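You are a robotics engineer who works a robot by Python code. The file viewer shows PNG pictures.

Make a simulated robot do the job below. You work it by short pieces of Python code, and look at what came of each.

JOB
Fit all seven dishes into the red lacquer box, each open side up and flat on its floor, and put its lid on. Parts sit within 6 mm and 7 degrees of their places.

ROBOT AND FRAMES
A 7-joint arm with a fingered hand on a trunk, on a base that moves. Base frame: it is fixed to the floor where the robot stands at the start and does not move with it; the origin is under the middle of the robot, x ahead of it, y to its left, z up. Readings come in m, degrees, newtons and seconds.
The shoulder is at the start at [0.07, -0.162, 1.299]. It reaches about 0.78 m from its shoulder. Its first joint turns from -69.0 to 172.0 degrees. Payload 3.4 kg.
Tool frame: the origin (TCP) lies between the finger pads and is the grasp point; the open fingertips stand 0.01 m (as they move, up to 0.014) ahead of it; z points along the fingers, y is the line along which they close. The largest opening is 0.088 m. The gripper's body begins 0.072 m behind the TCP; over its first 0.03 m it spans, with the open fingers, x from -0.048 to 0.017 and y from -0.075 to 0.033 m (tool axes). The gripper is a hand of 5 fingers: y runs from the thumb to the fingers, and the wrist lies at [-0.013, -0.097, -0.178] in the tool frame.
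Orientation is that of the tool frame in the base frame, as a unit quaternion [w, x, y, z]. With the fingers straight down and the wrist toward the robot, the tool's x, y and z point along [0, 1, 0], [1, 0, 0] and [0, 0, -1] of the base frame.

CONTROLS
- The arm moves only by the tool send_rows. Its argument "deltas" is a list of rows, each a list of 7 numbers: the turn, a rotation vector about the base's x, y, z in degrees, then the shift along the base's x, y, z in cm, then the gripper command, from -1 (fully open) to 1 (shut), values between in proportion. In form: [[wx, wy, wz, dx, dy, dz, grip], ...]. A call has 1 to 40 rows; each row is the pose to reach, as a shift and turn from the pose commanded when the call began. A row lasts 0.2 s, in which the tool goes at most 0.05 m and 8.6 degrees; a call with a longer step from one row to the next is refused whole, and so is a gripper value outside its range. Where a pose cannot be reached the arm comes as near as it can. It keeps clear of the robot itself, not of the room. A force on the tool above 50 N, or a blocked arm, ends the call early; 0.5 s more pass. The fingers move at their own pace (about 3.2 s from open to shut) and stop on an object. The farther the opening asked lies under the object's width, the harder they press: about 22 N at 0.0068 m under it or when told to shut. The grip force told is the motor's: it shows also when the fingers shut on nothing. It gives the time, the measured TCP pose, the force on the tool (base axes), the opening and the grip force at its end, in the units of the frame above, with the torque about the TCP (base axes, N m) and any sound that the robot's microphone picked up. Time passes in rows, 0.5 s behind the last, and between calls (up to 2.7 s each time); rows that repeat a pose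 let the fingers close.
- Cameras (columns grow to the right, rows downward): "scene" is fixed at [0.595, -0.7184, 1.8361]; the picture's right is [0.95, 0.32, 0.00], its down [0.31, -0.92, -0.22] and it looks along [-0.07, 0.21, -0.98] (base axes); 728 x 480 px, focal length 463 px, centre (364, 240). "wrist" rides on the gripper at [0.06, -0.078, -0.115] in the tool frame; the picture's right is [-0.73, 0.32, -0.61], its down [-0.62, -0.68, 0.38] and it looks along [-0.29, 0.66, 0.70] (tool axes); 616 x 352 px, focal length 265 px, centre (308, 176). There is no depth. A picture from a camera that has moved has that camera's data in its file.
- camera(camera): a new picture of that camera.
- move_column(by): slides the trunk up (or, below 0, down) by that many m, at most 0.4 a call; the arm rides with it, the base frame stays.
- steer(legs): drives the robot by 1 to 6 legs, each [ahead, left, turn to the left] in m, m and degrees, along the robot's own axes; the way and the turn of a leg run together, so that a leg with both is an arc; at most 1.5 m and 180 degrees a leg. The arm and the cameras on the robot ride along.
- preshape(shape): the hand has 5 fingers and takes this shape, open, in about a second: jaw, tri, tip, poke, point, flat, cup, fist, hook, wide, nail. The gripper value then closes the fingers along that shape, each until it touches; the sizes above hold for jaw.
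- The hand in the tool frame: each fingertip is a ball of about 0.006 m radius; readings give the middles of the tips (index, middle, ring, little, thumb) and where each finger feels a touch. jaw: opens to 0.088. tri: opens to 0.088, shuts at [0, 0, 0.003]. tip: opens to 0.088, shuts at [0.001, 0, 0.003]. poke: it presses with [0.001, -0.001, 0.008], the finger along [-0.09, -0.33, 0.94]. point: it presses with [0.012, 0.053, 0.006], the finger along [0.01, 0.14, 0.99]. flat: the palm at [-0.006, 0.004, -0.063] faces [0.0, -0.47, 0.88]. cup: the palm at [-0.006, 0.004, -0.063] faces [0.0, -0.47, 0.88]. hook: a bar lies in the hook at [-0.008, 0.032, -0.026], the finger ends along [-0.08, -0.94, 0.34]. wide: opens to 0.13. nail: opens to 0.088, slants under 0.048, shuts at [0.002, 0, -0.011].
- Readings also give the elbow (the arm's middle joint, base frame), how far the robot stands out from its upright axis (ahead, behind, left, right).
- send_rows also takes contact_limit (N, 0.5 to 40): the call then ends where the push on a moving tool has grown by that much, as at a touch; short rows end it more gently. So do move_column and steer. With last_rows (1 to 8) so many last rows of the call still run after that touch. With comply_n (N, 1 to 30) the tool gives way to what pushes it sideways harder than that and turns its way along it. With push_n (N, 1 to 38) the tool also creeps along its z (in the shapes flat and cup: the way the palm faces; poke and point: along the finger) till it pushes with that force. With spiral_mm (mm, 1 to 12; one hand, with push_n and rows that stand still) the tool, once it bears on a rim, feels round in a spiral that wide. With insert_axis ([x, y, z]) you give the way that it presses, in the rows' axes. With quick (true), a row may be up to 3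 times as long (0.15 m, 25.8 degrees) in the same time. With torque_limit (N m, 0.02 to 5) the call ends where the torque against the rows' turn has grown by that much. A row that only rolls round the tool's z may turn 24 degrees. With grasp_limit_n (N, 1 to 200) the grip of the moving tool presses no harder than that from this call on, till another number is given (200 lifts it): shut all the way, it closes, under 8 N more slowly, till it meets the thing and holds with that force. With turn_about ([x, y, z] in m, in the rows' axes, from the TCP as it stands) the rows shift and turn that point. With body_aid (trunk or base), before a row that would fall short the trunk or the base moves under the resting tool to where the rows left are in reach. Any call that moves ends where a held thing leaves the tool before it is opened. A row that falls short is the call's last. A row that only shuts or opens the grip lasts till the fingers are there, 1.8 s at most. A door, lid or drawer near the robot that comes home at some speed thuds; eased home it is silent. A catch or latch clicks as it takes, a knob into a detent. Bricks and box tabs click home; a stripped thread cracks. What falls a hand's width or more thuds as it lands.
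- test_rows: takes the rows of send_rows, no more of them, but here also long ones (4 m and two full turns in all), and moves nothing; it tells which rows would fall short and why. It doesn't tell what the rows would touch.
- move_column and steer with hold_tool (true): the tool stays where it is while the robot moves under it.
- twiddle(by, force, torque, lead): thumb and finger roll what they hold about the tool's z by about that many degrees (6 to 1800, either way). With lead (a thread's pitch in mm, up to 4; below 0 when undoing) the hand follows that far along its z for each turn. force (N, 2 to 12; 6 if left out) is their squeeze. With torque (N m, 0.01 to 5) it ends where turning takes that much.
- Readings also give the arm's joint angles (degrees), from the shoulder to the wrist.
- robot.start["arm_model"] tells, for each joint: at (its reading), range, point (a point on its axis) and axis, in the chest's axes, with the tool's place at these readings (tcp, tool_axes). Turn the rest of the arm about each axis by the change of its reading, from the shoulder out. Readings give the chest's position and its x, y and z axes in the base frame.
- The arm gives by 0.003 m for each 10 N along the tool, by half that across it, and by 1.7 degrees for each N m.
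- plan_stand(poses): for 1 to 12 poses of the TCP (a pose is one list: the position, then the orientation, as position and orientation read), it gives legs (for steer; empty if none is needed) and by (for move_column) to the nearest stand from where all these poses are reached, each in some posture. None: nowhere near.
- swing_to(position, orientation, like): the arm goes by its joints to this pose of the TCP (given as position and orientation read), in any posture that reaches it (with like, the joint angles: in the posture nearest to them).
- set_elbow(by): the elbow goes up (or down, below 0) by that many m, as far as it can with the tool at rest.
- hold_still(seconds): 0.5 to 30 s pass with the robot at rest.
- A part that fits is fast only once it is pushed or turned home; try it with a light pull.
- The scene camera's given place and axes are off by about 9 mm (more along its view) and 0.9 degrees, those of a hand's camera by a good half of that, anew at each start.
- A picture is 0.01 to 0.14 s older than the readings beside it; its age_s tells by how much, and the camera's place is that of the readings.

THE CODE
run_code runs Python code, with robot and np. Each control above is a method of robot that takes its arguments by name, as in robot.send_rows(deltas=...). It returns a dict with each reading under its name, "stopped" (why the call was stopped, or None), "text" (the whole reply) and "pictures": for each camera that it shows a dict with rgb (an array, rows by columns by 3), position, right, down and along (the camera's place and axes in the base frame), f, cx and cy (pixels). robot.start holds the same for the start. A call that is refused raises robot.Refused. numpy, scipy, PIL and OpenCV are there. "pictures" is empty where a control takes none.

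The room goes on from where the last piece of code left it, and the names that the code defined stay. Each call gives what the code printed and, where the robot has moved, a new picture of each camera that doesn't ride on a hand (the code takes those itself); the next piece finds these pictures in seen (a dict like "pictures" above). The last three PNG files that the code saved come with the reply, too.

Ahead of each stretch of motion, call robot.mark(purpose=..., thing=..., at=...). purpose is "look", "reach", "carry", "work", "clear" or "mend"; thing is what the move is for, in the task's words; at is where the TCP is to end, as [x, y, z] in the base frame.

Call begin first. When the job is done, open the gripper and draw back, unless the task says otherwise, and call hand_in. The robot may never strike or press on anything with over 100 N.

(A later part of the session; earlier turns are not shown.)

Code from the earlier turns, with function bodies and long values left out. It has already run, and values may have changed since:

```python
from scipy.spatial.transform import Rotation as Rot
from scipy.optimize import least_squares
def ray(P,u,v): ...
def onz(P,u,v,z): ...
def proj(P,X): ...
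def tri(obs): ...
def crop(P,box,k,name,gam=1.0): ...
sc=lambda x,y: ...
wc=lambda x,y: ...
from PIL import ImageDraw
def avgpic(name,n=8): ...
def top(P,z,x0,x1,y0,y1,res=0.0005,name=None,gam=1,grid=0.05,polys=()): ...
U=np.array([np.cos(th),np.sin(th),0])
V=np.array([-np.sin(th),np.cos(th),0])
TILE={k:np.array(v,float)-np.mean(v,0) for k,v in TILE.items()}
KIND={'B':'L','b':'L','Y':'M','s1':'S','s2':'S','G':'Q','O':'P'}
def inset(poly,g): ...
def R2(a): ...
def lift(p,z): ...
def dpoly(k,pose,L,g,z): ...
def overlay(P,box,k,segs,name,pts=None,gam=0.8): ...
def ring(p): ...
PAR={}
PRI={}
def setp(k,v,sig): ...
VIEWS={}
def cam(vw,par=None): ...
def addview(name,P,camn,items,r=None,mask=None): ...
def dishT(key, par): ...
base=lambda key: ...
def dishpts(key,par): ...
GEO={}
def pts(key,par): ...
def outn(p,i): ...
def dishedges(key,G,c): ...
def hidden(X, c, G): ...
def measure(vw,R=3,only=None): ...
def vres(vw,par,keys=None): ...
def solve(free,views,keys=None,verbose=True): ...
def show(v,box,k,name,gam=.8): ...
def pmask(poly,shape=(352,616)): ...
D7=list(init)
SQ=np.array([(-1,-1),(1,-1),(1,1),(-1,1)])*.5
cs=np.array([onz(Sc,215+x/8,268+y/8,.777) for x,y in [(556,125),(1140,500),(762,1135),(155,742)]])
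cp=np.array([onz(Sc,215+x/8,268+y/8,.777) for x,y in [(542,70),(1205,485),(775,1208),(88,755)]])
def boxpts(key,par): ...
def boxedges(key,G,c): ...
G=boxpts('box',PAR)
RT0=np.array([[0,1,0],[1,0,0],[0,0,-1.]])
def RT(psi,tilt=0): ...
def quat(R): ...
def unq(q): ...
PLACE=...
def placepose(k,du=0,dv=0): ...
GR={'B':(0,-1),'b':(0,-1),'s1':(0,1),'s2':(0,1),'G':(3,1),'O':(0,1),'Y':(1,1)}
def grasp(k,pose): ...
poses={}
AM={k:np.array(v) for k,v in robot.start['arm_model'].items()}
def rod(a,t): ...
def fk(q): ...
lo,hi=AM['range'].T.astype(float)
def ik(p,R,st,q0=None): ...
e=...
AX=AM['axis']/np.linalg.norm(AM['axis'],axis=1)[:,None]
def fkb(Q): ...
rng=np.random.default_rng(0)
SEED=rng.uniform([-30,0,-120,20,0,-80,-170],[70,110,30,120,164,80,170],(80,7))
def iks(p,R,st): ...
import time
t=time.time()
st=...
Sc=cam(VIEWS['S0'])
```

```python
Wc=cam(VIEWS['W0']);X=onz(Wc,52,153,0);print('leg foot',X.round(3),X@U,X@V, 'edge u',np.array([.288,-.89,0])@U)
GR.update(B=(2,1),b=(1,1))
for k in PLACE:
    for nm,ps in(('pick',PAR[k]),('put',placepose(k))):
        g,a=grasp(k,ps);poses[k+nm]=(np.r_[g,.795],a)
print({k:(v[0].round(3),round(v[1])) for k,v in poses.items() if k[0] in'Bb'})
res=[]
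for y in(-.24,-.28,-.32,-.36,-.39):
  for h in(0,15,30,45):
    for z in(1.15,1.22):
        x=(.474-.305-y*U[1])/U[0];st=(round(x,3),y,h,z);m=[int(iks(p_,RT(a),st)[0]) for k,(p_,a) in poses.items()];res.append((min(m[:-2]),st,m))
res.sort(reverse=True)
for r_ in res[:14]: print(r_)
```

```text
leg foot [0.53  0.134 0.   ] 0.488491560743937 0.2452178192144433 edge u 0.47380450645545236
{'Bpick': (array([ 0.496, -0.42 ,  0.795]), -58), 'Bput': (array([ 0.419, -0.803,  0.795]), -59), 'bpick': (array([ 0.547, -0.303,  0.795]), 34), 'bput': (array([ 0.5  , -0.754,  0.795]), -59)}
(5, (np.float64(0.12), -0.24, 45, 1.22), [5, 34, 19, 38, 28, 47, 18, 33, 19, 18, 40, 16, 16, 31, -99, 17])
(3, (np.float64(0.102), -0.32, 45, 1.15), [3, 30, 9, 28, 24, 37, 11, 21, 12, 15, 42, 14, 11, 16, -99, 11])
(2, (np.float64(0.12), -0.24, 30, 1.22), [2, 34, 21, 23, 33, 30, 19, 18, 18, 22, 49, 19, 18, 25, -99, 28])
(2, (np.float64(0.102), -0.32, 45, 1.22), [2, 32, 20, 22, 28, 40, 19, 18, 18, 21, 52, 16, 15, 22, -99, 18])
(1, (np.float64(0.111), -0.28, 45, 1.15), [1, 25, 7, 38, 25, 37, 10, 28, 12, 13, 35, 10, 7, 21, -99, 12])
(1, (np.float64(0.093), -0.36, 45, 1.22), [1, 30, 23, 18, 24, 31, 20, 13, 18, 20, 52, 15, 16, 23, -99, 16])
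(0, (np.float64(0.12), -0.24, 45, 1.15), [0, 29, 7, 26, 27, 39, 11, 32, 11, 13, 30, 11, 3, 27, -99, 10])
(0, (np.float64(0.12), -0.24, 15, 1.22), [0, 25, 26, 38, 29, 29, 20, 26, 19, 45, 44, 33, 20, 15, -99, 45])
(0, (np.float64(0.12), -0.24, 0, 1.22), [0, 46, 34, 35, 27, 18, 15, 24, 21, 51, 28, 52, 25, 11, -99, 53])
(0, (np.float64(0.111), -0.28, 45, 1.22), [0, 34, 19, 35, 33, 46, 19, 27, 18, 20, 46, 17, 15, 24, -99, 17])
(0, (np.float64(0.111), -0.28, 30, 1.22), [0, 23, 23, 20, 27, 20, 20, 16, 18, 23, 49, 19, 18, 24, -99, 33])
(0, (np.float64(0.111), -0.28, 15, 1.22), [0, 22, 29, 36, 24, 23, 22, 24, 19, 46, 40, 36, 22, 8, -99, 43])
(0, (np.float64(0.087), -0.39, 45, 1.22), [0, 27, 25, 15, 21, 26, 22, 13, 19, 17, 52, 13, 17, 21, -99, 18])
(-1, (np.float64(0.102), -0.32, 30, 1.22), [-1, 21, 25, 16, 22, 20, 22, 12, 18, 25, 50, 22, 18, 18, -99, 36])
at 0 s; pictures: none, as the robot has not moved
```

```python
last=robot.start
CMD={'p':np.array(last['position']),'R':unq(last['orientation']),'g':-1.}
def row(p,R,g): return [*map(float,np.degrees((R*CMD['R'].inv()).as_rotvec())),*map(float,(np.array(p)-CMD['p'])*100),float(g)]
print(robot.test_rows(deltas=[row([.496,-.42,.87],RT(-58),0),row([.496,-.42,.795],RT(-58),0)])['text'])
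print(iks(*[poses['Bpick'][0],RT(-58)],(0,0,0,1.3)))
print(iks(*[poses['Bpick'][0],RT(-58)],(0,0,0,1.22)))
for st in [(.12,-.24,20,1.3),(.12,-.24,20,1.26),(.12,-.24,20,1.22),(.13,-.2,15,1.25),(.13,-.2,15,1.22),(.14,-.15,10,1.22)]:
    print(st,[int(iks(p_,RT(a),st)[0]) for k,(p_,a) in poses.items()])
st=(.12,-.24,20,1.22)
for k,(p_,a) in poses.items():
    m,q,e=iks(p_,RT(a),st);print(k,int(m),q.round(),e.round(2))
```

```text
would fall short: row 1, 2 (row 1: joint 1, 2, 5 at its end (1 is at the shoulder); short by 0.156 m and 31.0 degrees; another posture of the arm reaches the last pose; with body_aid the robot looks for a place from which the rows are in reach)
fingertips at the last pose, as now bent (base frame): [[0.526, -0.458, 0.793], [0.515, -0.466, 0.792], [0.503, -0.474, 0.795], [0.491, -0.479, 0.811], [0.469, -0.377, 0.794]]
(np.float64(33.9517832933949), array([  53.01411215,   47.50359642, -100.32920041,   59.42247251,   33.49962097,  -47.04821671,  111.6035219 ]), array([ 0.25030247, -0.36783376,  1.15879604]))
(np.float64(24.75959979123138), array([  75.32326706,   55.40868874, -121.96768672,   78.64403004, -139.24040021,   52.47788614,  -62.78553559]), array([ 0.25525977, -0.39940042,  1.15686572]))
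(0.12, -0.24, 20, 1.3) [6, 37, 41, 35, 37, 30, 25, 29, 26, 42, 48, 32, 28, 22, -99, 45]
(0.12, -0.24, 20, 1.26) [4, 29, 32, 29, 33, 26, 24, 23, 20, 38, 46, 29, 23, 22, -99, 46]
(0.12, -0.24, 20, 1.22) [1, 26, 24, 29, 30, 26, 19, 19, 19, 36, 49, 25, 20, 20, -99, 45]
(0.13, -0.2, 15, 1.25) [7, 31, 31, 39, 37, 31, 23, 25, 20, 42, 50, 33, 25, 23, -99, 50]
(0.13, -0.2, 15, 1.22) [0, 29, 25, 36, 34, 31, 19, 25, 20, 42, 43, 30, 22, 22, -99, 48]
(0.14, -0.15, 10, 1.22) [3, 35, 27, 59, 39, 36, 19, 33, 22, 45, 48, 34, 22, 26, -99, 49]
Bpick 1 [-11. -19.  26. 125. -38. -80.  43.] [ 0.18 -0.29  0.92]
Bput 26 [-39.  27.  60.  87.  27. -55.  32.] [ 0.15 -0.57  1.  ]
bpick 24 [ -9.  44. -19. 119.  23. -56.  23.] [ 0.3  -0.57  0.99]
bput 29 [  47.   95. -116.   90.   16.  -33.  143.] [ 0.34 -0.66  1.21]
s1pick 30 [  59.   73. -107.  103.   17.  -51.  110.] [ 0.43 -0.6   1.16]
s1put 26 [ 66.  13. 120.  87. -80. -31.  22.] [ 0.52 -0.36  1.09]
Gpick 19 [  76.   18. -120.   72.   43.  -61.  115.] [ 0.54 -0.34  1.13]
Gput 19 [  49.   98. -122.  107.    6.  -46.  153.] [ 0.32 -0.66  1.22]
s2pick 19 [  78.   38. -125.   88.   36.  -62.  123.] [ 0.53 -0.44  1.15]
s2put 36 [  -3.   94. -100.   82.  105.   44.   25.] [ 0.34 -0.66  1.22]
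Opick 49 [ 61.  32. -97.  87.  57. -31.  12.] [ 0.51 -0.41  1.08]
Oput 25 [  -9.   91. -106.   81.  106.   56.   28.] [ 0.34 -0.66  1.2 ]
Ypick 20 [  72.   39. -127.  118.    7.  -60.  105.] [ 0.52 -0.45  1.13]
Yput 20 [ 45.  -2. 111. 111. -45. -54.   7.] [ 0.44 -0.31  0.99]
lidpick -99 [ 62.  52. -36. -20. 101. -47. -66.] [ 0.44 -0.58  1.11]
lidput 45 [  1. 102. -95.  83.  96.  35.  33.] [ 0.34 -0.66  1.25]
at 0 s; pictures: scene
```

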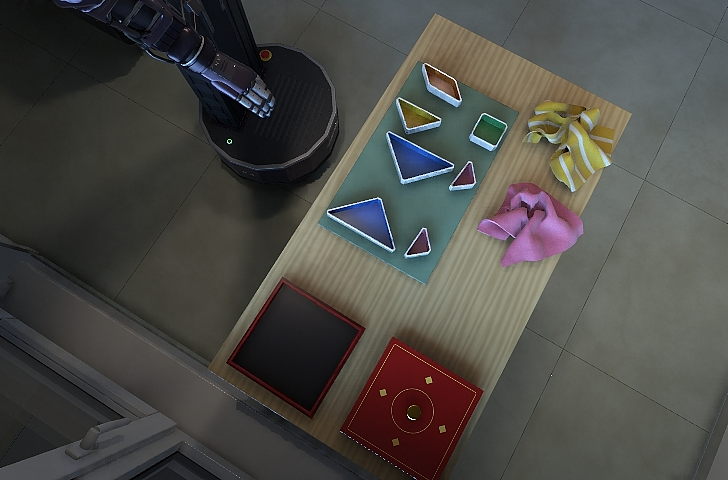

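```python
SEED=rng.uniform([-20,10,-125,20,-30,-80,-30],[80,100,0,120,90,-10,165],(80,7))
res=[]
for y in(-.08,-.12,-.16,-.2,-.24):
  for h in(-12,0,12,25):
    for z in(1.25,1.3,1.35):
      for cl in (.305,.34):
        x=(.474-cl-y*U[1])/U[0];st=(float(round(x,3)),y,h,z);m=[int(iks(p_,RT(a),st)[0]) for k,(p_,a) in poses.items() if k[:3]!='lid'];res.append((min(m),st,m))
res.sort(reverse=True)
for r_ in res[:14]: print(r_)
```

```text
(16, (0.129, -0.2, 12, 1.35), [16, 38, 55, 43, 47, 33, 22, 45, 34, 26, 38, 20, 40, 18])
(15, (0.138, -0.16, 12, 1.3), [15, 41, 42, 49, 47, 32, 28, 37, 29, 28, 52, 19, 35, 26])
(14, (0.138, -0.16, 0, 1.3), [14, 45, 47, 49, 46, 27, 25, 46, 30, 37, 37, 35, 37, 19])
(14, (0.12, -0.24, 25, 1.35), [14, 46, 51, 44, 42, 28, 33, 34, 31, 35, 47, 34, 37, 26])
(13, (0.102, -0.16, 0, 1.3), [15, 37, 54, 38, 49, 27, 13, 47, 37, 30, 32, 31, 42, 21])
(13, (0.093, -0.2, 12, 1.3), [13, 51, 49, 54, 45, 28, 26, 42, 32, 47, 41, 41, 37, 17])
(12, (0.129, -0.2, 12, 1.3), [12, 38, 43, 54, 41, 28, 29, 38, 27, 36, 45, 41, 31, 16])
(12, (0.093, -0.2, 25, 1.3), [12, 42, 45, 43, 47, 35, 32, 30, 30, 36, 58, 29, 35, 30])
(11, (0.129, -0.2, 25, 1.3), [11, 43, 39, 36, 42, 36, 26, 30, 27, 35, 57, 28, 31, 24])
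(11, (0.102, -0.16, 12, 1.3), [13, 34, 49, 40, 50, 33, 33, 49, 33, 19, 49, 11, 39, 22])
(10, (0.129, -0.2, 0, 1.3), [10, 59, 48, 51, 41, 23, 13, 38, 30, 55, 29, 55, 35, 13])
(10, (0.12, -0.24, 25, 1.3), [10, 35, 39, 32, 37, 31, 27, 28, 25, 27, 54, 26, 28, 22])
(10, (0.084, -0.24, 25, 1.3), [10, 36, 45, 39, 42, 28, 34, 29, 30, 41, 51, 29, 33, 23])
(8, (0.12, -0.24, 12, 1.3), [8, 34, 44, 46, 36, 22, 23, 33, 27, 34, 37, 32, 30, 11])
at 0 s; pictures: none, as the robot has not moved
```

```python
def brief(r):
    print({k:v for k,v in r.items() if k not in('pictures','text','chest axes','stands out','trunk travel left (down, up)')})
robot.mark(purpose='reach',thing='large blue triangular dish',at=[.496,-.42,.79])
r=robot.steer(legs=[[.132,-.16,0]]);brief(r);r1=r
W1=avgpic('wrist',4);S1=avgpic('scene',4)
st=(*r['chest position'][:2],r['robot x, y, heading'][2],r['chest position'][2])
for z in(.91,.85,.79):
    m,q,e=iks(np.array([.50,-.425,z]),RT(-58),st);print(z,m,q.round(),e.round(2))
crop(W1,(0,0,616,352),2,'a.png',.8)
```

```text
{'stopped': None, 'clock': 2.3, 'position': [0.3736, -0.5006, 1.0124], 'orientation': [0.0, 0.709, 0.706, 0.001], 'force': [0.0, -0.1, -0.3], 'moment': [0.01, 0.0, 0.02], 'grip_width': 0.0875, 'grip_force': 0.0, 'shape': 'jaw', 'fingertips': [[0.0052, 0.0489, 0.0022], [-0.0092, 0.0494, 0.0028], [-0.0226, 0.05, 0.0004], [-0.0358, 0.0477, -0.0154], [-0.0003, -0.0493, 0.0006]], 'joint angles': [-20.2, 125.6, -57.1, 143.9, 135.9, 42.2, -33.4], 'elbow': [0.2701, -0.5817, 1.4436], 'robot x, y, heading': [0.1324, -0.153, -0.2], 'chest position': [0.129, -0.1579, 1.2989]}
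0.91 -6.892088558289743 [  78.   55. -127.  124.   31.  -88.  148.] [ 0.39 -0.56  1.24]
0.85 2.5645415505724998 [ -8.  -4.  10. 113. -29. -78.  46.] [ 0.18 -0.3   0.99]
0.79 15.221791110058518 [ -8.  -8.  14. 100. -32. -65.  48.] [ 0.19 -0.28  0.99]
at 2 s; pictures: scene, a.png
```

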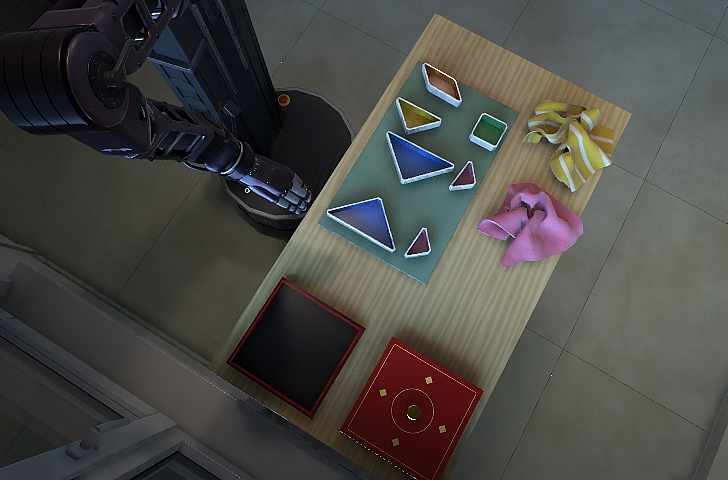

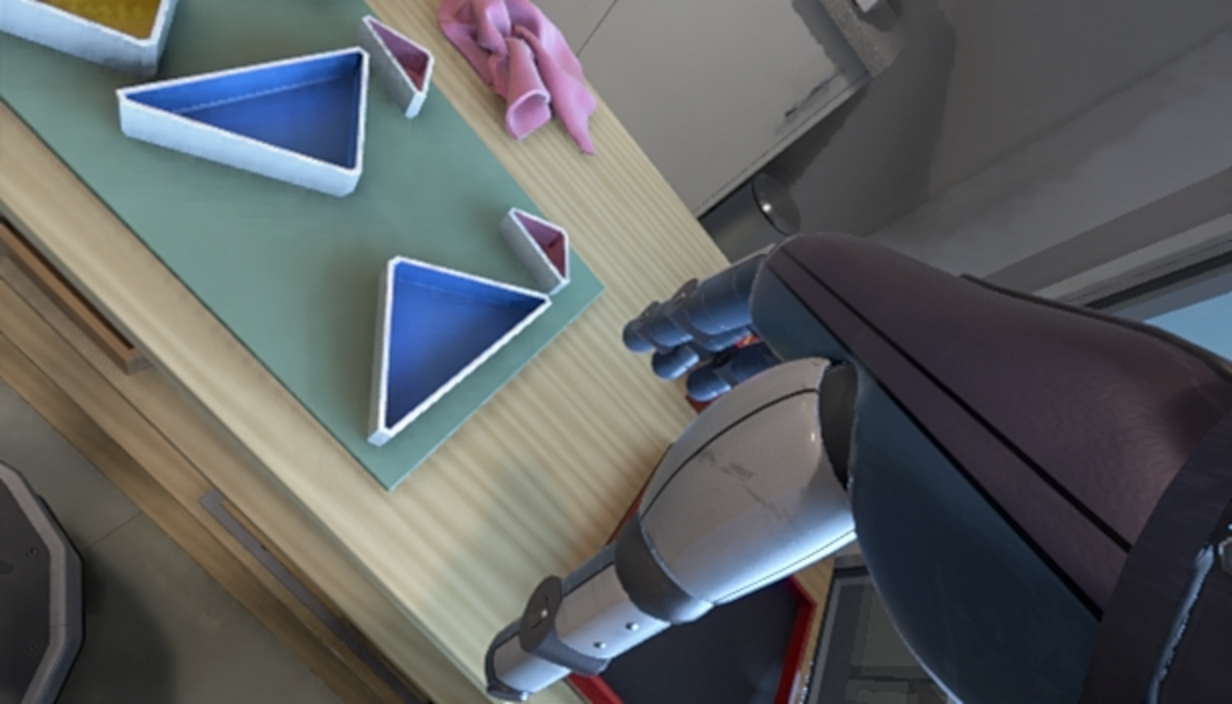

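```python
HM0=pmask([(309,162),(345,137),(400,110),(616,160),(616,352),(235,352),(240,320),(340,205),(322,185),(309,175)])
addview('W1',W1,'wrist',D7,r1,HM0)
GLOB=['scene','wrist','L','go','gi','H','zm','bscene','bwrist']
VIEWS['W0']['items'].remove('box');VIEWS['S0']['items'].remove('box')
for R_ in (4,2,1.5):
    measure(VIEWS['W1'],R_)
    solve(D7+GLOB+['n_W0','n_W1'],['S0','W0','W1'],verbose=R_==1.5)
show('W1',(0,0,320,250),4,'a.png')
SEED=rng.uniform([-20,30,-125,20,-30,-80,-30],[80,100,-40,120,90,-10,165],(80,7))
for zc in(1.3,1.33,1.36,1.39,1.42):
  for dz in(0,.06):
    print(zc,dz,[int(iks(p_+[0,0,dz],RT(a),(*st[:3],zc))[0]) for k,(p_,a) in poses.items() if k[:3]!='lid'])
for z in(.88,.85,.79):
    m,q,e=iks(np.array([.50,-.425,z]),RT(-58),(*st[:3],1.39));print(z,m,q.round(),e.round(2))
```

```text
B [  0.5211  -0.457  -12.5551] +- [0.0042 0.0037 0.206 ]
b [  0.5847  -0.2779 168.9163] +- [0.0044 0.0038 0.2122]
Y [  0.5542  -0.17   168.6154] +- [0.0045 0.0039 0.2756]
s1 [   0.6541   -0.4743 -106.7464] +- [0.0044 0.0038 0.4953]
s2 [   0.7101   -0.2844 -109.5518] +- [0.0047 0.0039 0.4707]
G [  0.7343  -0.1513 -11.436 ] +- [0.0049 0.0041 0.5996]
O [  0.5909  -0.0649 -14.4023] +- [0.0047 0.0042 0.3148]
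scene [ 0.0031 -0.0062 -0.0011 -0.6937  0.1951  0.6709] +- [0.0046 0.0044 0.0058 0.2121 0.2341 0.1821]
wrist [ 0.0015  0.0027  0.0013  0.2005 -0.0144 -0.2296] +- [0.0036 0.0035 0.0049 0.1412 0.1259 0.1446]
L [0.2007] +- [0.0013]
go [0.0011] +- [0.0002]
gi [0.0039] +- [0.0002]
H [0.0262] +- [0.0003]
zm [0.7729] +- [0.0047]
bscene [-0.1558] +- [0.0651]
bwrist [-0.5074] +- [0.0755]
n_W0 [ 0.      0.      0.     -0.0124  0.0112 -0.0265] +- [0.0004 0.0004 0.0004 0.0807 0.078  0.0793]
n_W1 [-0.     -0.0001 -0.0001  0.0109 -0.0174  0.0475] +- [0.0004 0.0004 0.0004 0.0807 0.0791 0.0801]
{'S0': (860, 0.15), 'W0': (568, 0.09), 'W1': (758, 0.09)}
1.3 0 [5, 43, 49, 46, 47, 27, 23, 46, 33, 34, 36, 33, 38, 20]
1.3 0.06 [-2, 61, 37, 52, 41, 21, 26, 42, 26, 56, 42, 53, 31, 15]
1.33 0 [9, 26, 56, 31, 51, 24, 15, 49, 37, -99, 32, -99, 42, 21]
1.33 0.06 [1, 53, 43, 55, 44, 25, 26, 45, 28, 47, 39, 46, 35, 19]
1.36 0 [15, -99, 62, -99, 50, -99, -99, 53, 32, -99, 27, -99, 47, 25]
1.36 0.06 [5, 43, 49, 46, 47, 27, 23, 46, 33, 34, 36, 33, 38, 20]
1.39 0 [22, -99, 60, -99, 34, -99, -99, 39, -99, -99, -99, -99, 48, 29]
1.39 0.06 [9, 26, 56, 31, 51, 24, 15, 49, 37, -99, 32, -99, 42, 21]
1.42 0 [28, -99, 54, -99, -99, -99, -99, -99, -99, -99, -99, -99, 43, 31]
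1.42 0.06 [15, -99, 62, -99, 50, -99, -99, 53, 32, -99, 27, -99, 47, 25]
0.88 7.68811522173371 [  66.   40. -136.  100.   26.  -73.  159.] [ 0.42 -0.5   1.27]
0.85 10.813833098107011 [ -8.  12.  -8.  93. -25. -70.  75.] [ 0.18 -0.38  1.09]
0.79 24.031293929082807 [ -5.   8.  -5.  75. -31. -57.  79.] [ 0.2  -0.36  1.08]
at 2 s; pictures: a.png
```

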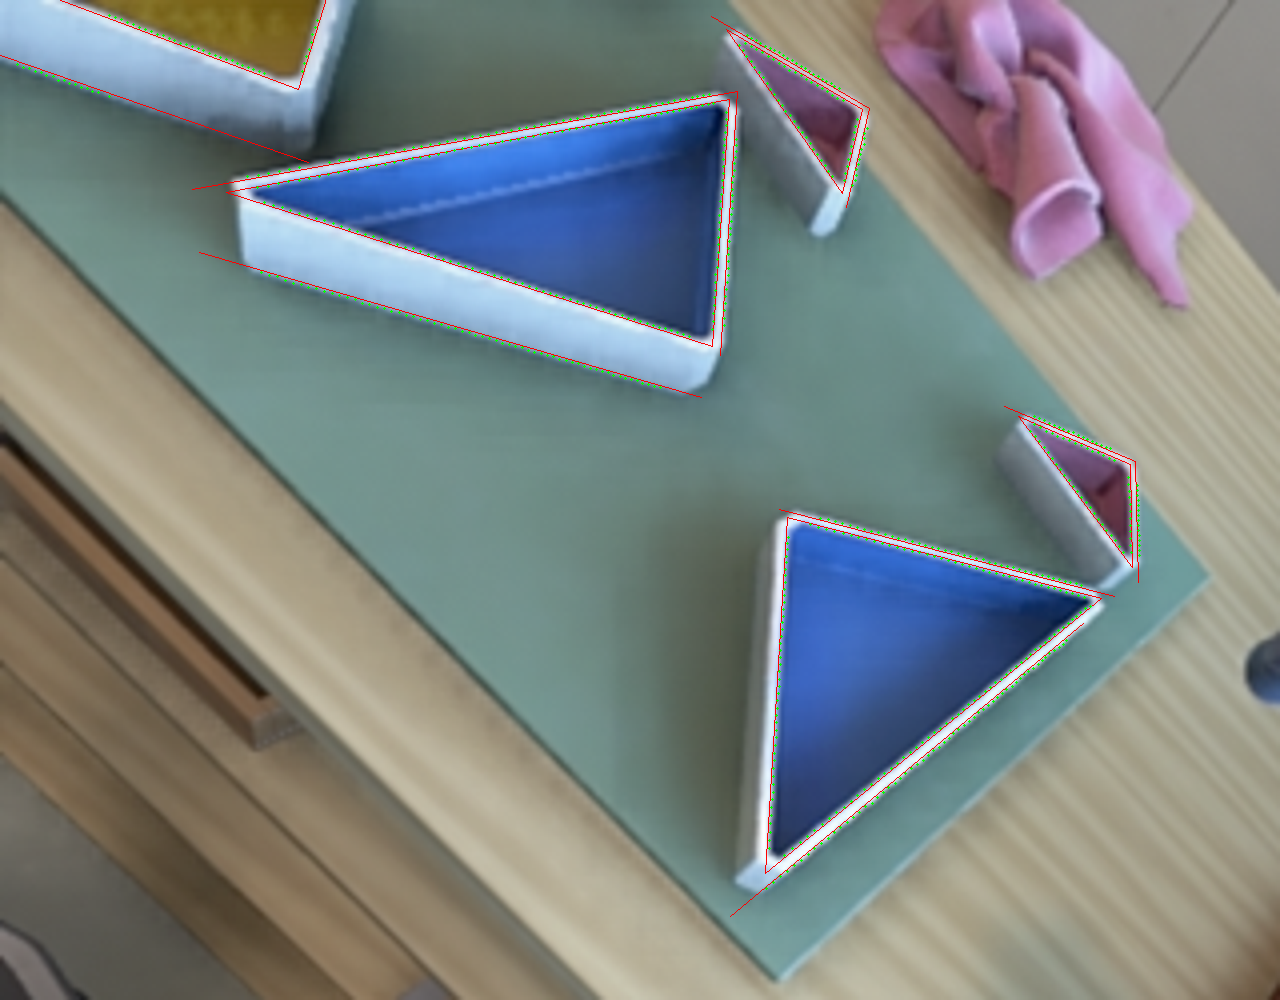

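```python
r=robot.move_column(by=.09)
r=robot.swing_to(position=[.497,-.42,.868],orientation=quat(RT(-57.6)),like=[30,45,-75,92,5,-70,125]);brief(r)
CMD.update(p=np.array([.497,-.42,.868]),R=RT(-57.6));r2=r
W2=avgpic('wrist',4);S2=avgpic('scene',4)
crop(W2,(0,0,616,352),2,'a.png',.8)
```

```text
{'stopped': None, 'clock': 8.1, 'position': [0.4982, -0.4209, 0.8678], 'orientation': [0.0, 0.96, 0.279, 0.001], 'force': [0.0, 0.4, -0.6], 'moment': [-0.01, 0.01, -0.01], 'grip_width': 0.0876, 'grip_force': 0.0, 'shape': 'jaw', 'fingertips': [[0.0052, 0.0489, 0.0022], [-0.0092, 0.0494, 0.0028], [-0.0226, 0.05, 0.0004], [-0.0358, 0.0477, -0.0154], [-0.0003, -0.0493, 0.0006]], 'joint angles': [41.5, 47.4, -100.2, 98.7, 13.7, -80.9, 139.2], 'elbow': [0.3481, -0.5238, 1.2122], 'robot x, y, heading': [0.1325, -0.153, -0.2], 'chest position': [0.1311, -0.157, 1.3898]}
at 8 s; pictures: scene, a.png
```

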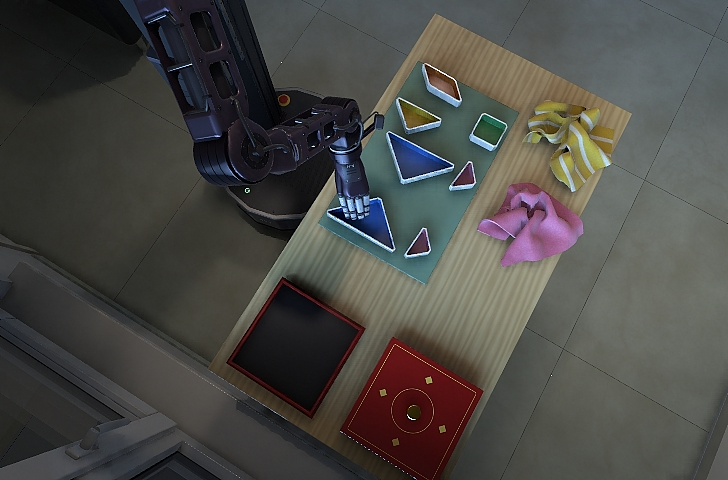

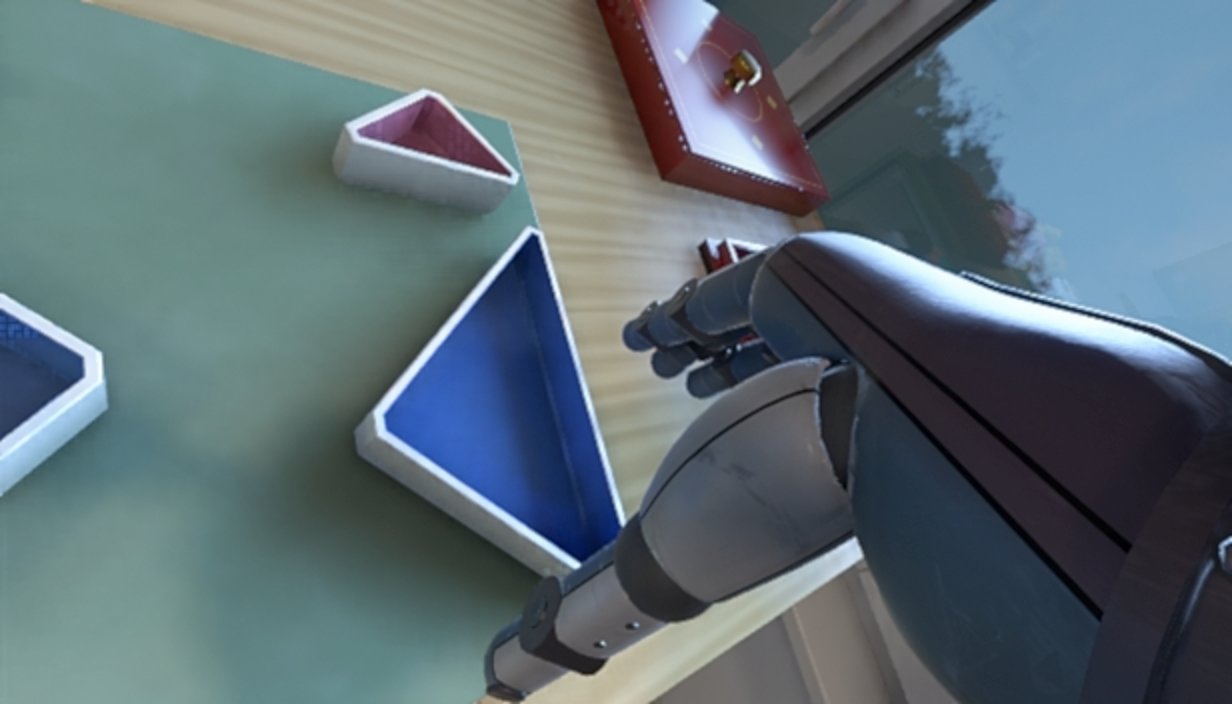

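```python
HM0=pmask([(309,162),(345,137),(400,110),(616,160),(616,352),(235,352),(240,320),(265,287),(305,268),(340,205),(322,185),(309,175)])
addview('W2',W2,'wrist',D7,r2,HM0)
for R_ in (7,3,1.5):
    measure(VIEWS['W2'],R_)
    solve(D7+GLOB+['n_W0','n_W1','n_W2'],['S0','W0','W1','W2'],verbose=R_==1.5)
show('W2',(0,20,340,300),4,'a.png')
def tipsover(v,box,k,name):
    vw=VIEWS[v];par=dict(PAR);par['n_'+v]=np.zeros(6);P=cam(vw,par);r=vw['r'];im=crop(P,box,k,name,.6);d=ImageDraw.Draw(im)
    for t in unq(r['orientation']).apply(r['fingertips'])+r['position']:
        a=t-P['position'];a/=np.linalg.norm(a);e1=np.cross(a,[0,0,1]);e1/=np.linalg.norm(e1);e2=np.cross(a,e1);w_=np.linspace(0,6.3,40)[:,None]
        d.line(list(((proj(P,t+.006*(np.cos(w_)*e1+np.sin(w_)*e2))-box[:2])*k).ravel()),fill=(255,0,0))
    im.save(name)
tipsover('W2',(230,110,400,352),5,'b.png')
crop(W2,(290,0,430,150),8,'c.png',.7)
```

```text
B [  0.5275  -0.4555 -12.5784] +- [0.0008 0.0008 0.1903]
b [  0.5914  -0.2762 168.9418] +- [0.0012 0.0013 0.2071]
Y [  0.5609  -0.1683 168.5941] +- [0.0015 0.0016 0.2736]
s1 [   0.6602   -0.4728 -106.8882] +- [0.0011 0.001  0.3453]
s2 [   0.7168   -0.2828 -109.6151] +- [0.0015 0.0015 0.4699]
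G [  0.7412  -0.1495 -11.4576] +- [0.0019 0.0019 0.6017]
O [  0.5978  -0.0631 -14.3845] +- [0.0018 0.0019 0.3091]
scene [ 0.004  -0.0049  0.0013 -0.6659  0.4956  0.7057] +- [0.0037 0.0035 0.0052 0.1792 0.1985 0.179 ]
wrist [ 0.0023 -0.0014  0.0066  0.3112 -0.1169 -0.1778] +- [0.0027 0.0019 0.0031 0.1289 0.1098 0.1378]
L [0.2002] +- [0.001]
go [0.0012] +- [0.0001]
gi [0.0037] +- [0.0002]
H [0.0262] +- [0.0002]
zm [0.7716] +- [0.0044]
bscene [-0.189] +- [0.0374]
bwrist [-0.5436] +- [0.0439]
n_W0 [ 0.     -0.      0.0002 -0.0279  0.0303 -0.0423] +- [0.0004 0.0004 0.0003 0.0755 0.0729 0.0726]
n_W1 [-0.      0.     -0.0001  0.0178  0.0204  0.0052] +- [0.0004 0.0004 0.0004 0.0753 0.0756 0.0678]
n_W2 [-0.     -0.0001 -0.0001 -0.0362 -0.042   0.0585] +- [0.0004 0.0004 0.0004 0.0935 0.0843 0.0737]
{'S0': (860, 0.15), 'W0': (568, 0.09), 'W1': (758, 0.1), 'W2': (458, 0.17)}
at 8 s; pictures: a.png, b.png, c.png
```

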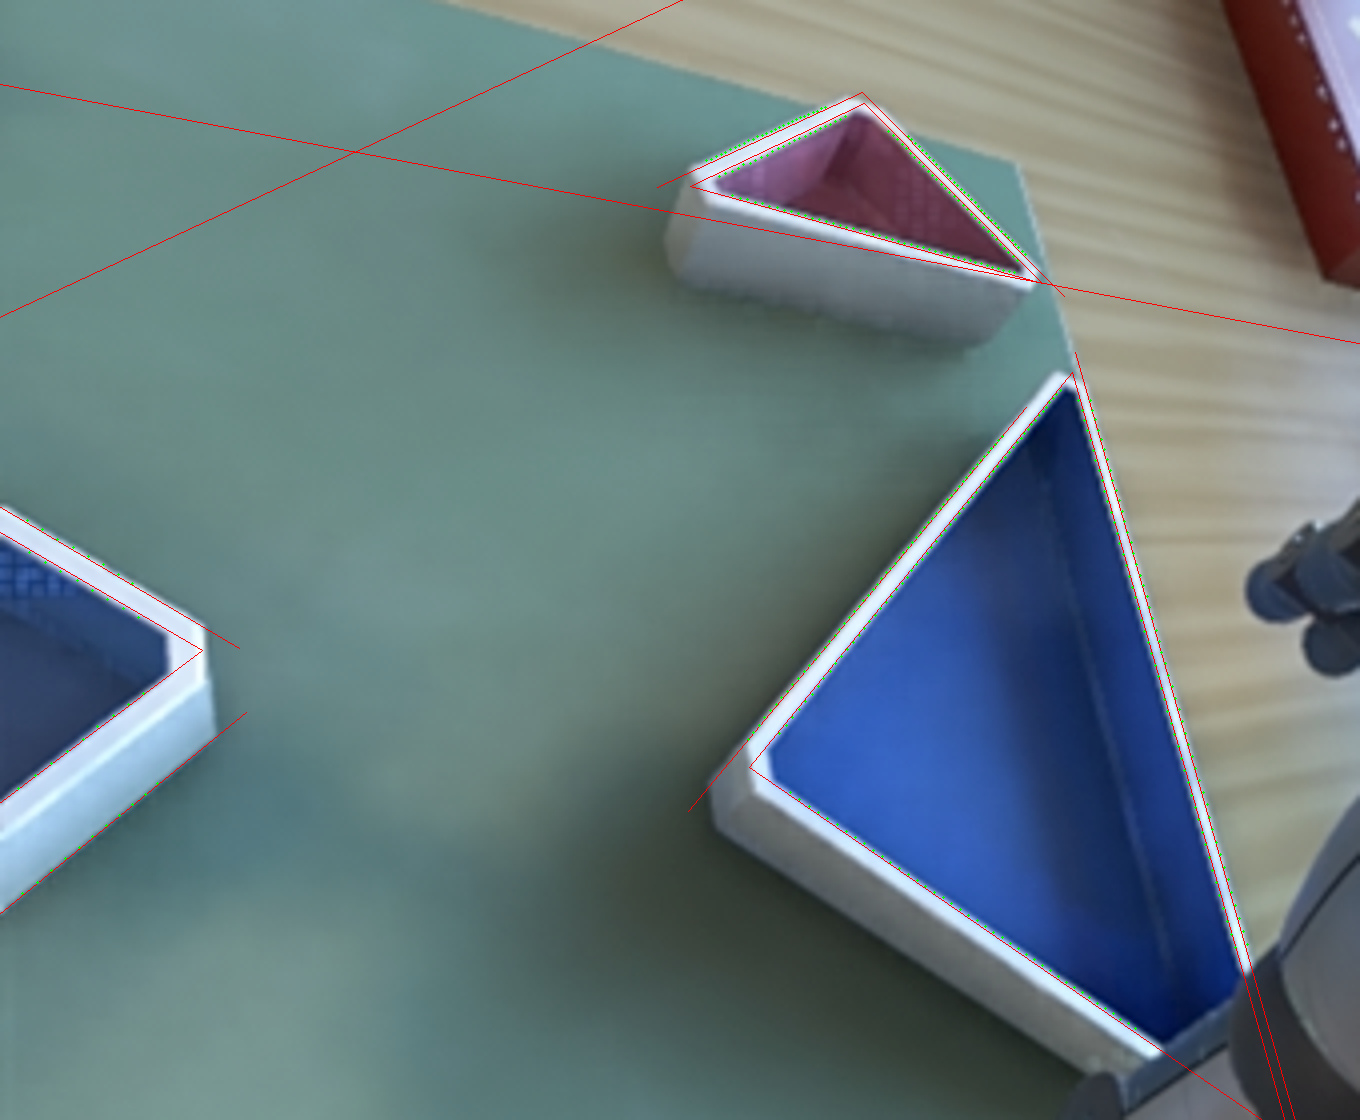

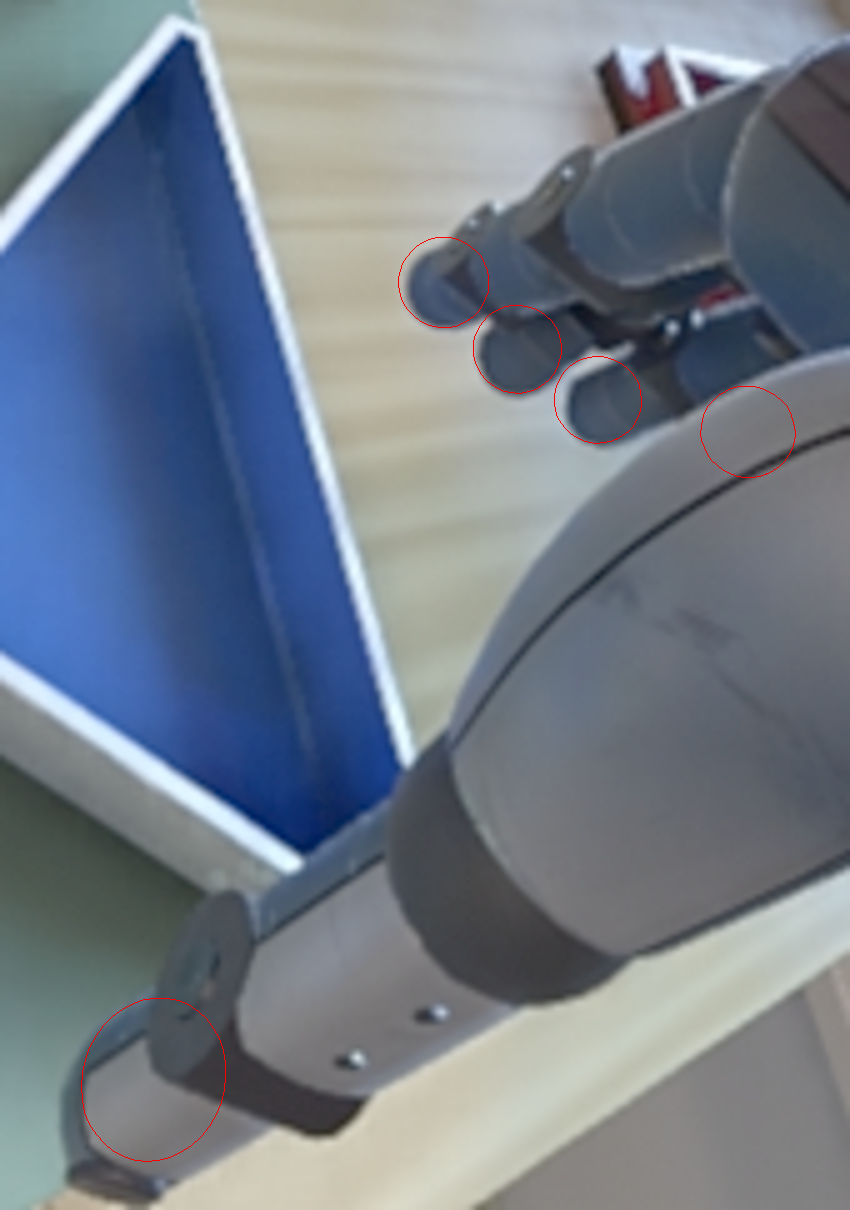

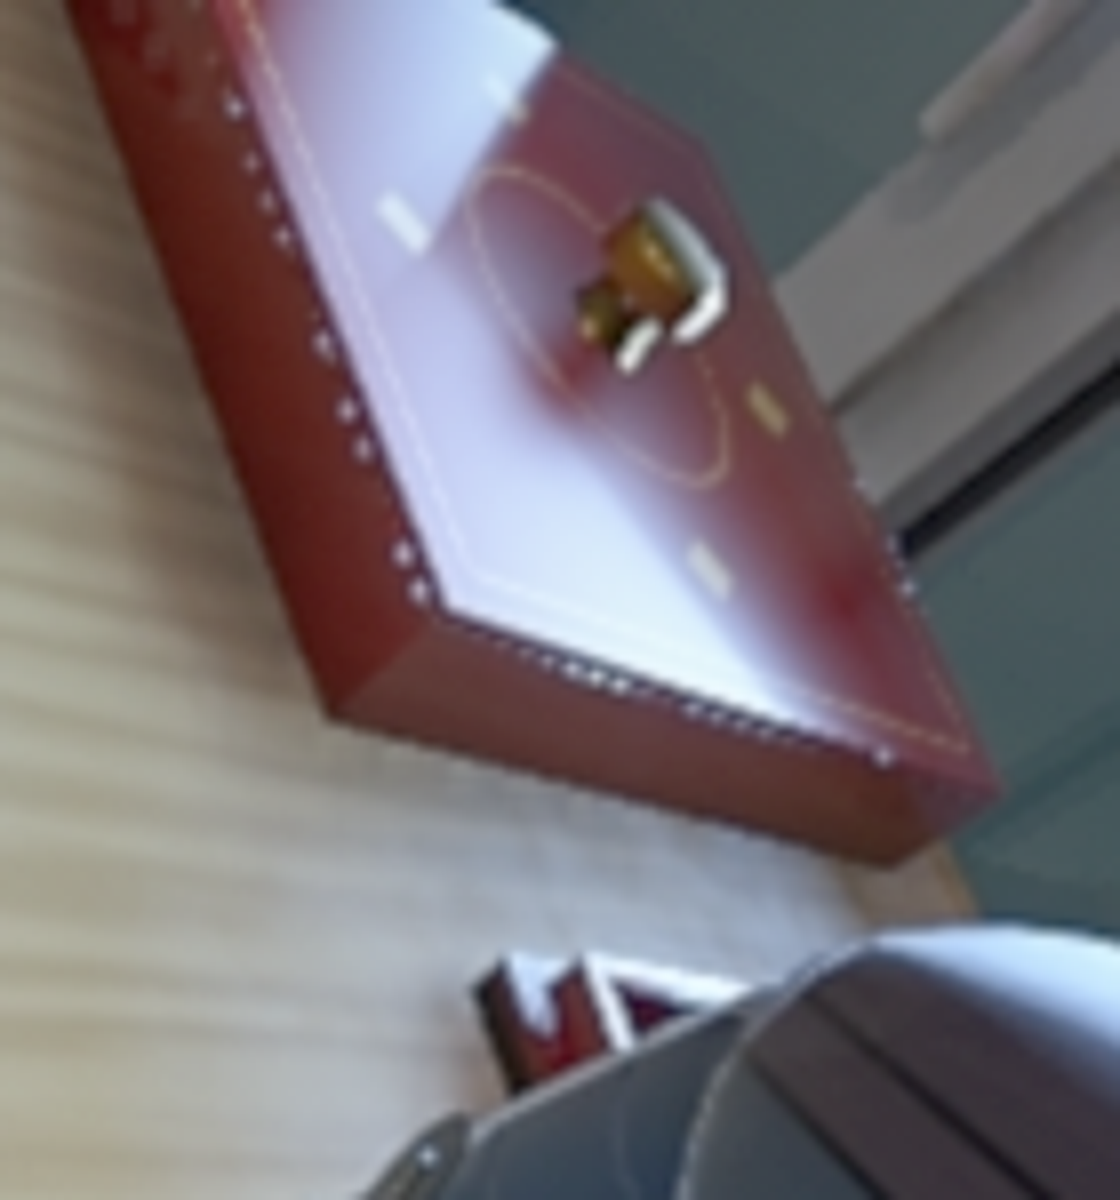

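```python
from scipy.spatial.transform import Slerp
PRI['bscene']=(np.array([-.2]),np.array([.3]));PRI['bwrist']=(np.array([-.5]),np.array([.3]))
def plan(wps):
    rows=[];p,R,g=CMD['p'],CMD['R'],CMD['g']
    for p1,R1,g1,n in wps:
        p1=np.array(p1,float);R1=R if R1 is None else R1;g1=g if g1 is None else g1;w=(R1*R.inv()).as_rotvec()
        for i in range(1,n+1):
            s=i/n;rows.append(row(p+(p1-p)*s,Rot.from_rotvec(w*s)*R,g+(g1-g)*s))
        p,R,g=p1,R1,g1
    return rows,(p,R,g)
def send(rows,end,quiet=False,**kw):
    global last
    r=robot.send_rows(deltas=rows,**kw);last=r
    if r['stopped']: CMD.update(p=np.array(r['position']),R=unq(r['orientation']),g=end[2])
    else: CMD.update(p=end[0],R=end[1],g=end[2])
    if not quiet: print(r['text'])
    else: print({k:r.get(k) for k in('stopped','position','force','moment','grip_width','grip_force','joint angles')},[l for l in r['text'].split('\n') if any(w in l for w in('sound','short','touch','heard'))])
    print('err mm',((np.array(r['position'])-end[0])*1000).round(1),'deg',np.degrees((unq(r['orientation'])*end[1].inv()).as_rotvec()).round(2));return r
def go(wps,**kw): return send(*plan(wps),**kw)
gw=lambda w:1-2*w/.088
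g,a=grasp('B',PAR['B']);print(g,a)
rows,end=plan([([*g,.815],RT(a),gw(.02),12)]);print(robot.test_rows(deltas=rows+[row([*g,.79],RT(a),.5)])['text'])
r=send(rows,end)
W3=avgpic('wrist',4);r3=r;crop(W3,(0,0,616,352),2,'a.png',.8)
```

```text
[ 0.50351367 -0.41779112] -57.57835299145514
every row is in reach
fingertips at the last pose, as now bent (base frame): [[0.534, -0.457, 0.788], [0.523, -0.465, 0.787], [0.511, -0.472, 0.79], [0.499, -0.478, 0.806], [0.477, -0.376, 0.789]]
clock: 10.9
position: [0.5032, -0.4178, 0.815]
orientation: [0.0, 0.96, 0.279, 0.001]
force: [0.4, -0.2, -0.9]
moment: [0.05, 0.03, -0.01]
grip_width: 0.0212
grip_force: 0.0
shape: jaw
fingertips: [[0.0052, 0.0137, 0.0028], [-0.0088, 0.015, 0.0031], [-0.0229, 0.0161, 0.0004], [-0.0357, 0.019, -0.0101], [0.0002, -0.0162, 0.0025]]
joint angles: [37.0, 40.4, -99.3, 83.7, 11.6, -73.0, 139.6]
elbow: [0.3479, -0.4975, 1.1857]
joints allow a turn about the tool's z of: [70.0, -90.0]
trunk travel left (down, up): [-0.875, 0.065]
robot x, y, heading: [0.1325, -0.153, -0.2]
stands out: [0.408, 0.261, 0.261, 0.412]
chest position: [0.131, -0.1569, 1.3898]
chest axes: [[1.0, -0.0042, -0.0004], [0.0042, 1.0, 0.0017], [0.0004, -0.0017, 1.0]]
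err mm [-0.3 -0.   0. ] deg [ 0.03 -0.11 -0.01]
at 11 s; pictures: scene, a.png
```

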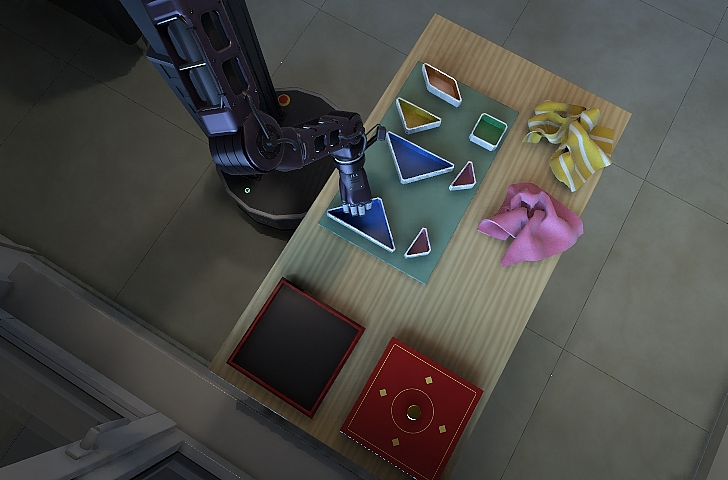

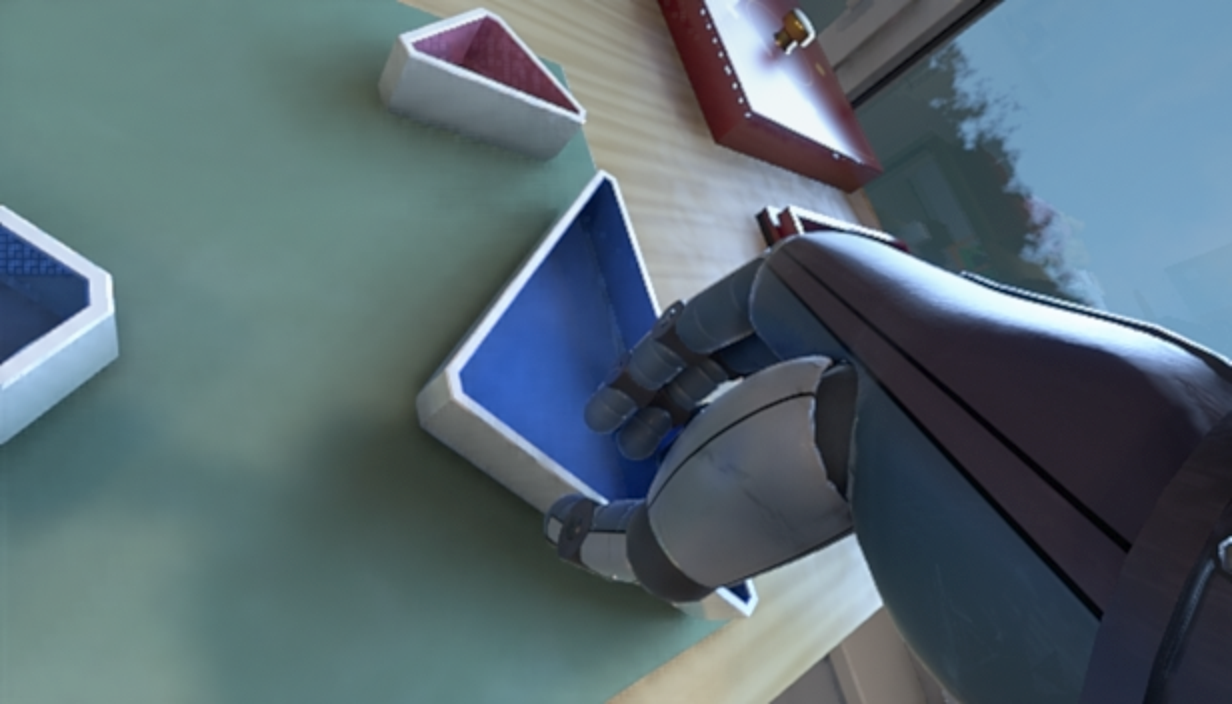

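```python
HM1=pmask([(288,198),(305,178),(335,146),(380,122),(400,110),(616,160),(616,352),(465,352),(428,272),(350,304),(325,300),(268,275),(268,250),(285,243),(318,246),(324,232),(308,230),(290,216)])
addview('W3',W3,'wrist',['B','b','s1'],r3,HM1);VIEWS['W2']['items']=['B','b','s1']
NV=lambda vs:['n_'+v for v in vs if v[0]=='W']
CAL=['S0','W0','W1','W2','W3']
for R_ in (4,1.5):
    measure(VIEWS['W3'],R_)
    solve(D7+GLOB+NV(CAL),CAL,verbose=R_==1.5)
show('W3',(0,0,400,320),3,'a.png')
tipsover('W3',(250,150,400,310),6,'b.png')
for v in ['W2','W3']:
  print([(o[0],o[1],o[2],round(float(np.median(x)),2)) for o,x in zip(VIEWS[v]['obs'],vres(VIEWS[v],PAR))])
print(grasp('B',PAR['B']))
```

```text
B [  0.5279  -0.4559 -12.5672] +- [0.0007 0.0007 0.1846]
b [  0.592   -0.2761 168.9102] +- [0.0011 0.0011 0.2056]
Y [  0.5614  -0.168  168.6013] +- [0.0014 0.0013 0.2739]
s1 [   0.661    -0.4733 -106.9457] +- [0.0009 0.001  0.2943]
s2 [   0.7177   -0.2828 -109.6335] +- [0.0013 0.0014 0.4691]
G [  0.7422  -0.1492 -11.4723] +- [0.0017 0.0017 0.5983]
O [  0.5985  -0.0625 -14.3947] +- [0.0018 0.0017 0.3081]
scene [ 0.0043 -0.0044 -0.0005 -0.6779  0.4899  0.7169] +- [0.0037 0.0035 0.005  0.1765 0.1947 0.1781]
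wrist [ 0.0021 -0.0012  0.0066  0.3004 -0.1117 -0.1912] +- [0.0027 0.0019 0.0031 0.1257 0.1038 0.1345]
L [0.2007] +- [0.0008]
go [0.0012] +- [0.0001]
gi [0.0037] +- [0.0001]
H [0.026] +- [0.0002]
zm [0.7707] +- [0.0043]
bscene [-0.209] +- [0.0337]
bwrist [-0.5724] +- [0.0379]
n_W0 [-0.      0.0001  0.0002  0.005   0.0387 -0.0422] +- [0.0004 0.0004 0.0003 0.073  0.0699 0.0692]
n_W1 [ 0.     -0.     -0.0001  0.0176  0.0172 -0.0242] +- [0.0004 0.0004 0.0004 0.0725 0.0739 0.063 ]
n_W2 [ 0.0004 -0.0002 -0.0004 -0.0274 -0.0702  0.0417] +- [0.0003 0.0003 0.0003 0.0874 0.0761 0.0636]
n_W3 [-0.0005  0.0001  0.0003 -0.0313  0.0535  0.0464] +- [0.0003 0.0003 0.0003 0.0845 0.074  0.0643]
{'S0': (860, 0.14), 'W0': (568, 0.09), 'W1': (758, 0.1), 'W2': (458, 0.17), 'W3': (332, 0.12)}
[('B', 'i', 0, 0.3), ('B', 't', 0, 0.17), ('B', 'i', 1, 0.05), ('B', 'b', 1, 0.38), ('B', 'i', 2, -0.08), ('b', 'i', 1, 0.11), ('b', 'b', 1, 0.72), ('b', 'i', 2, -0.29), ('b', 't', 2, -0.11), ('s1', 'i', 0, -0.04), ('s1', 'i', 1, 0.04), ('s1', 't', 1, 0.1), ('s1', 'i', 2, -0.41), ('s1', 't', 2, -0.23)]
[('B', 'i', 0, 0.11), ('B', 't', 0, 0.26), ('B', 'i', 1, 0.07), ('B', 'i', 2, 0.01), ('b', 'i', 1, 0.27), ('b', 'b', 1, 1.05), ('b', 'i', 2, -0.18), ('b', 't', 2, -0.25), ('s1', 'i', 0, -0.03), ('s1', 'i', 1, 0.14), ('s1', 't', 1, 0.08), ('s1', 'i', 2, -0.58), ('s1', 't', 2, -0.21)]
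(array([ 0.50382616, -0.41800879]), np.float64(-57.5672373963736))
at 11 s; pictures: a.png, b.png
```

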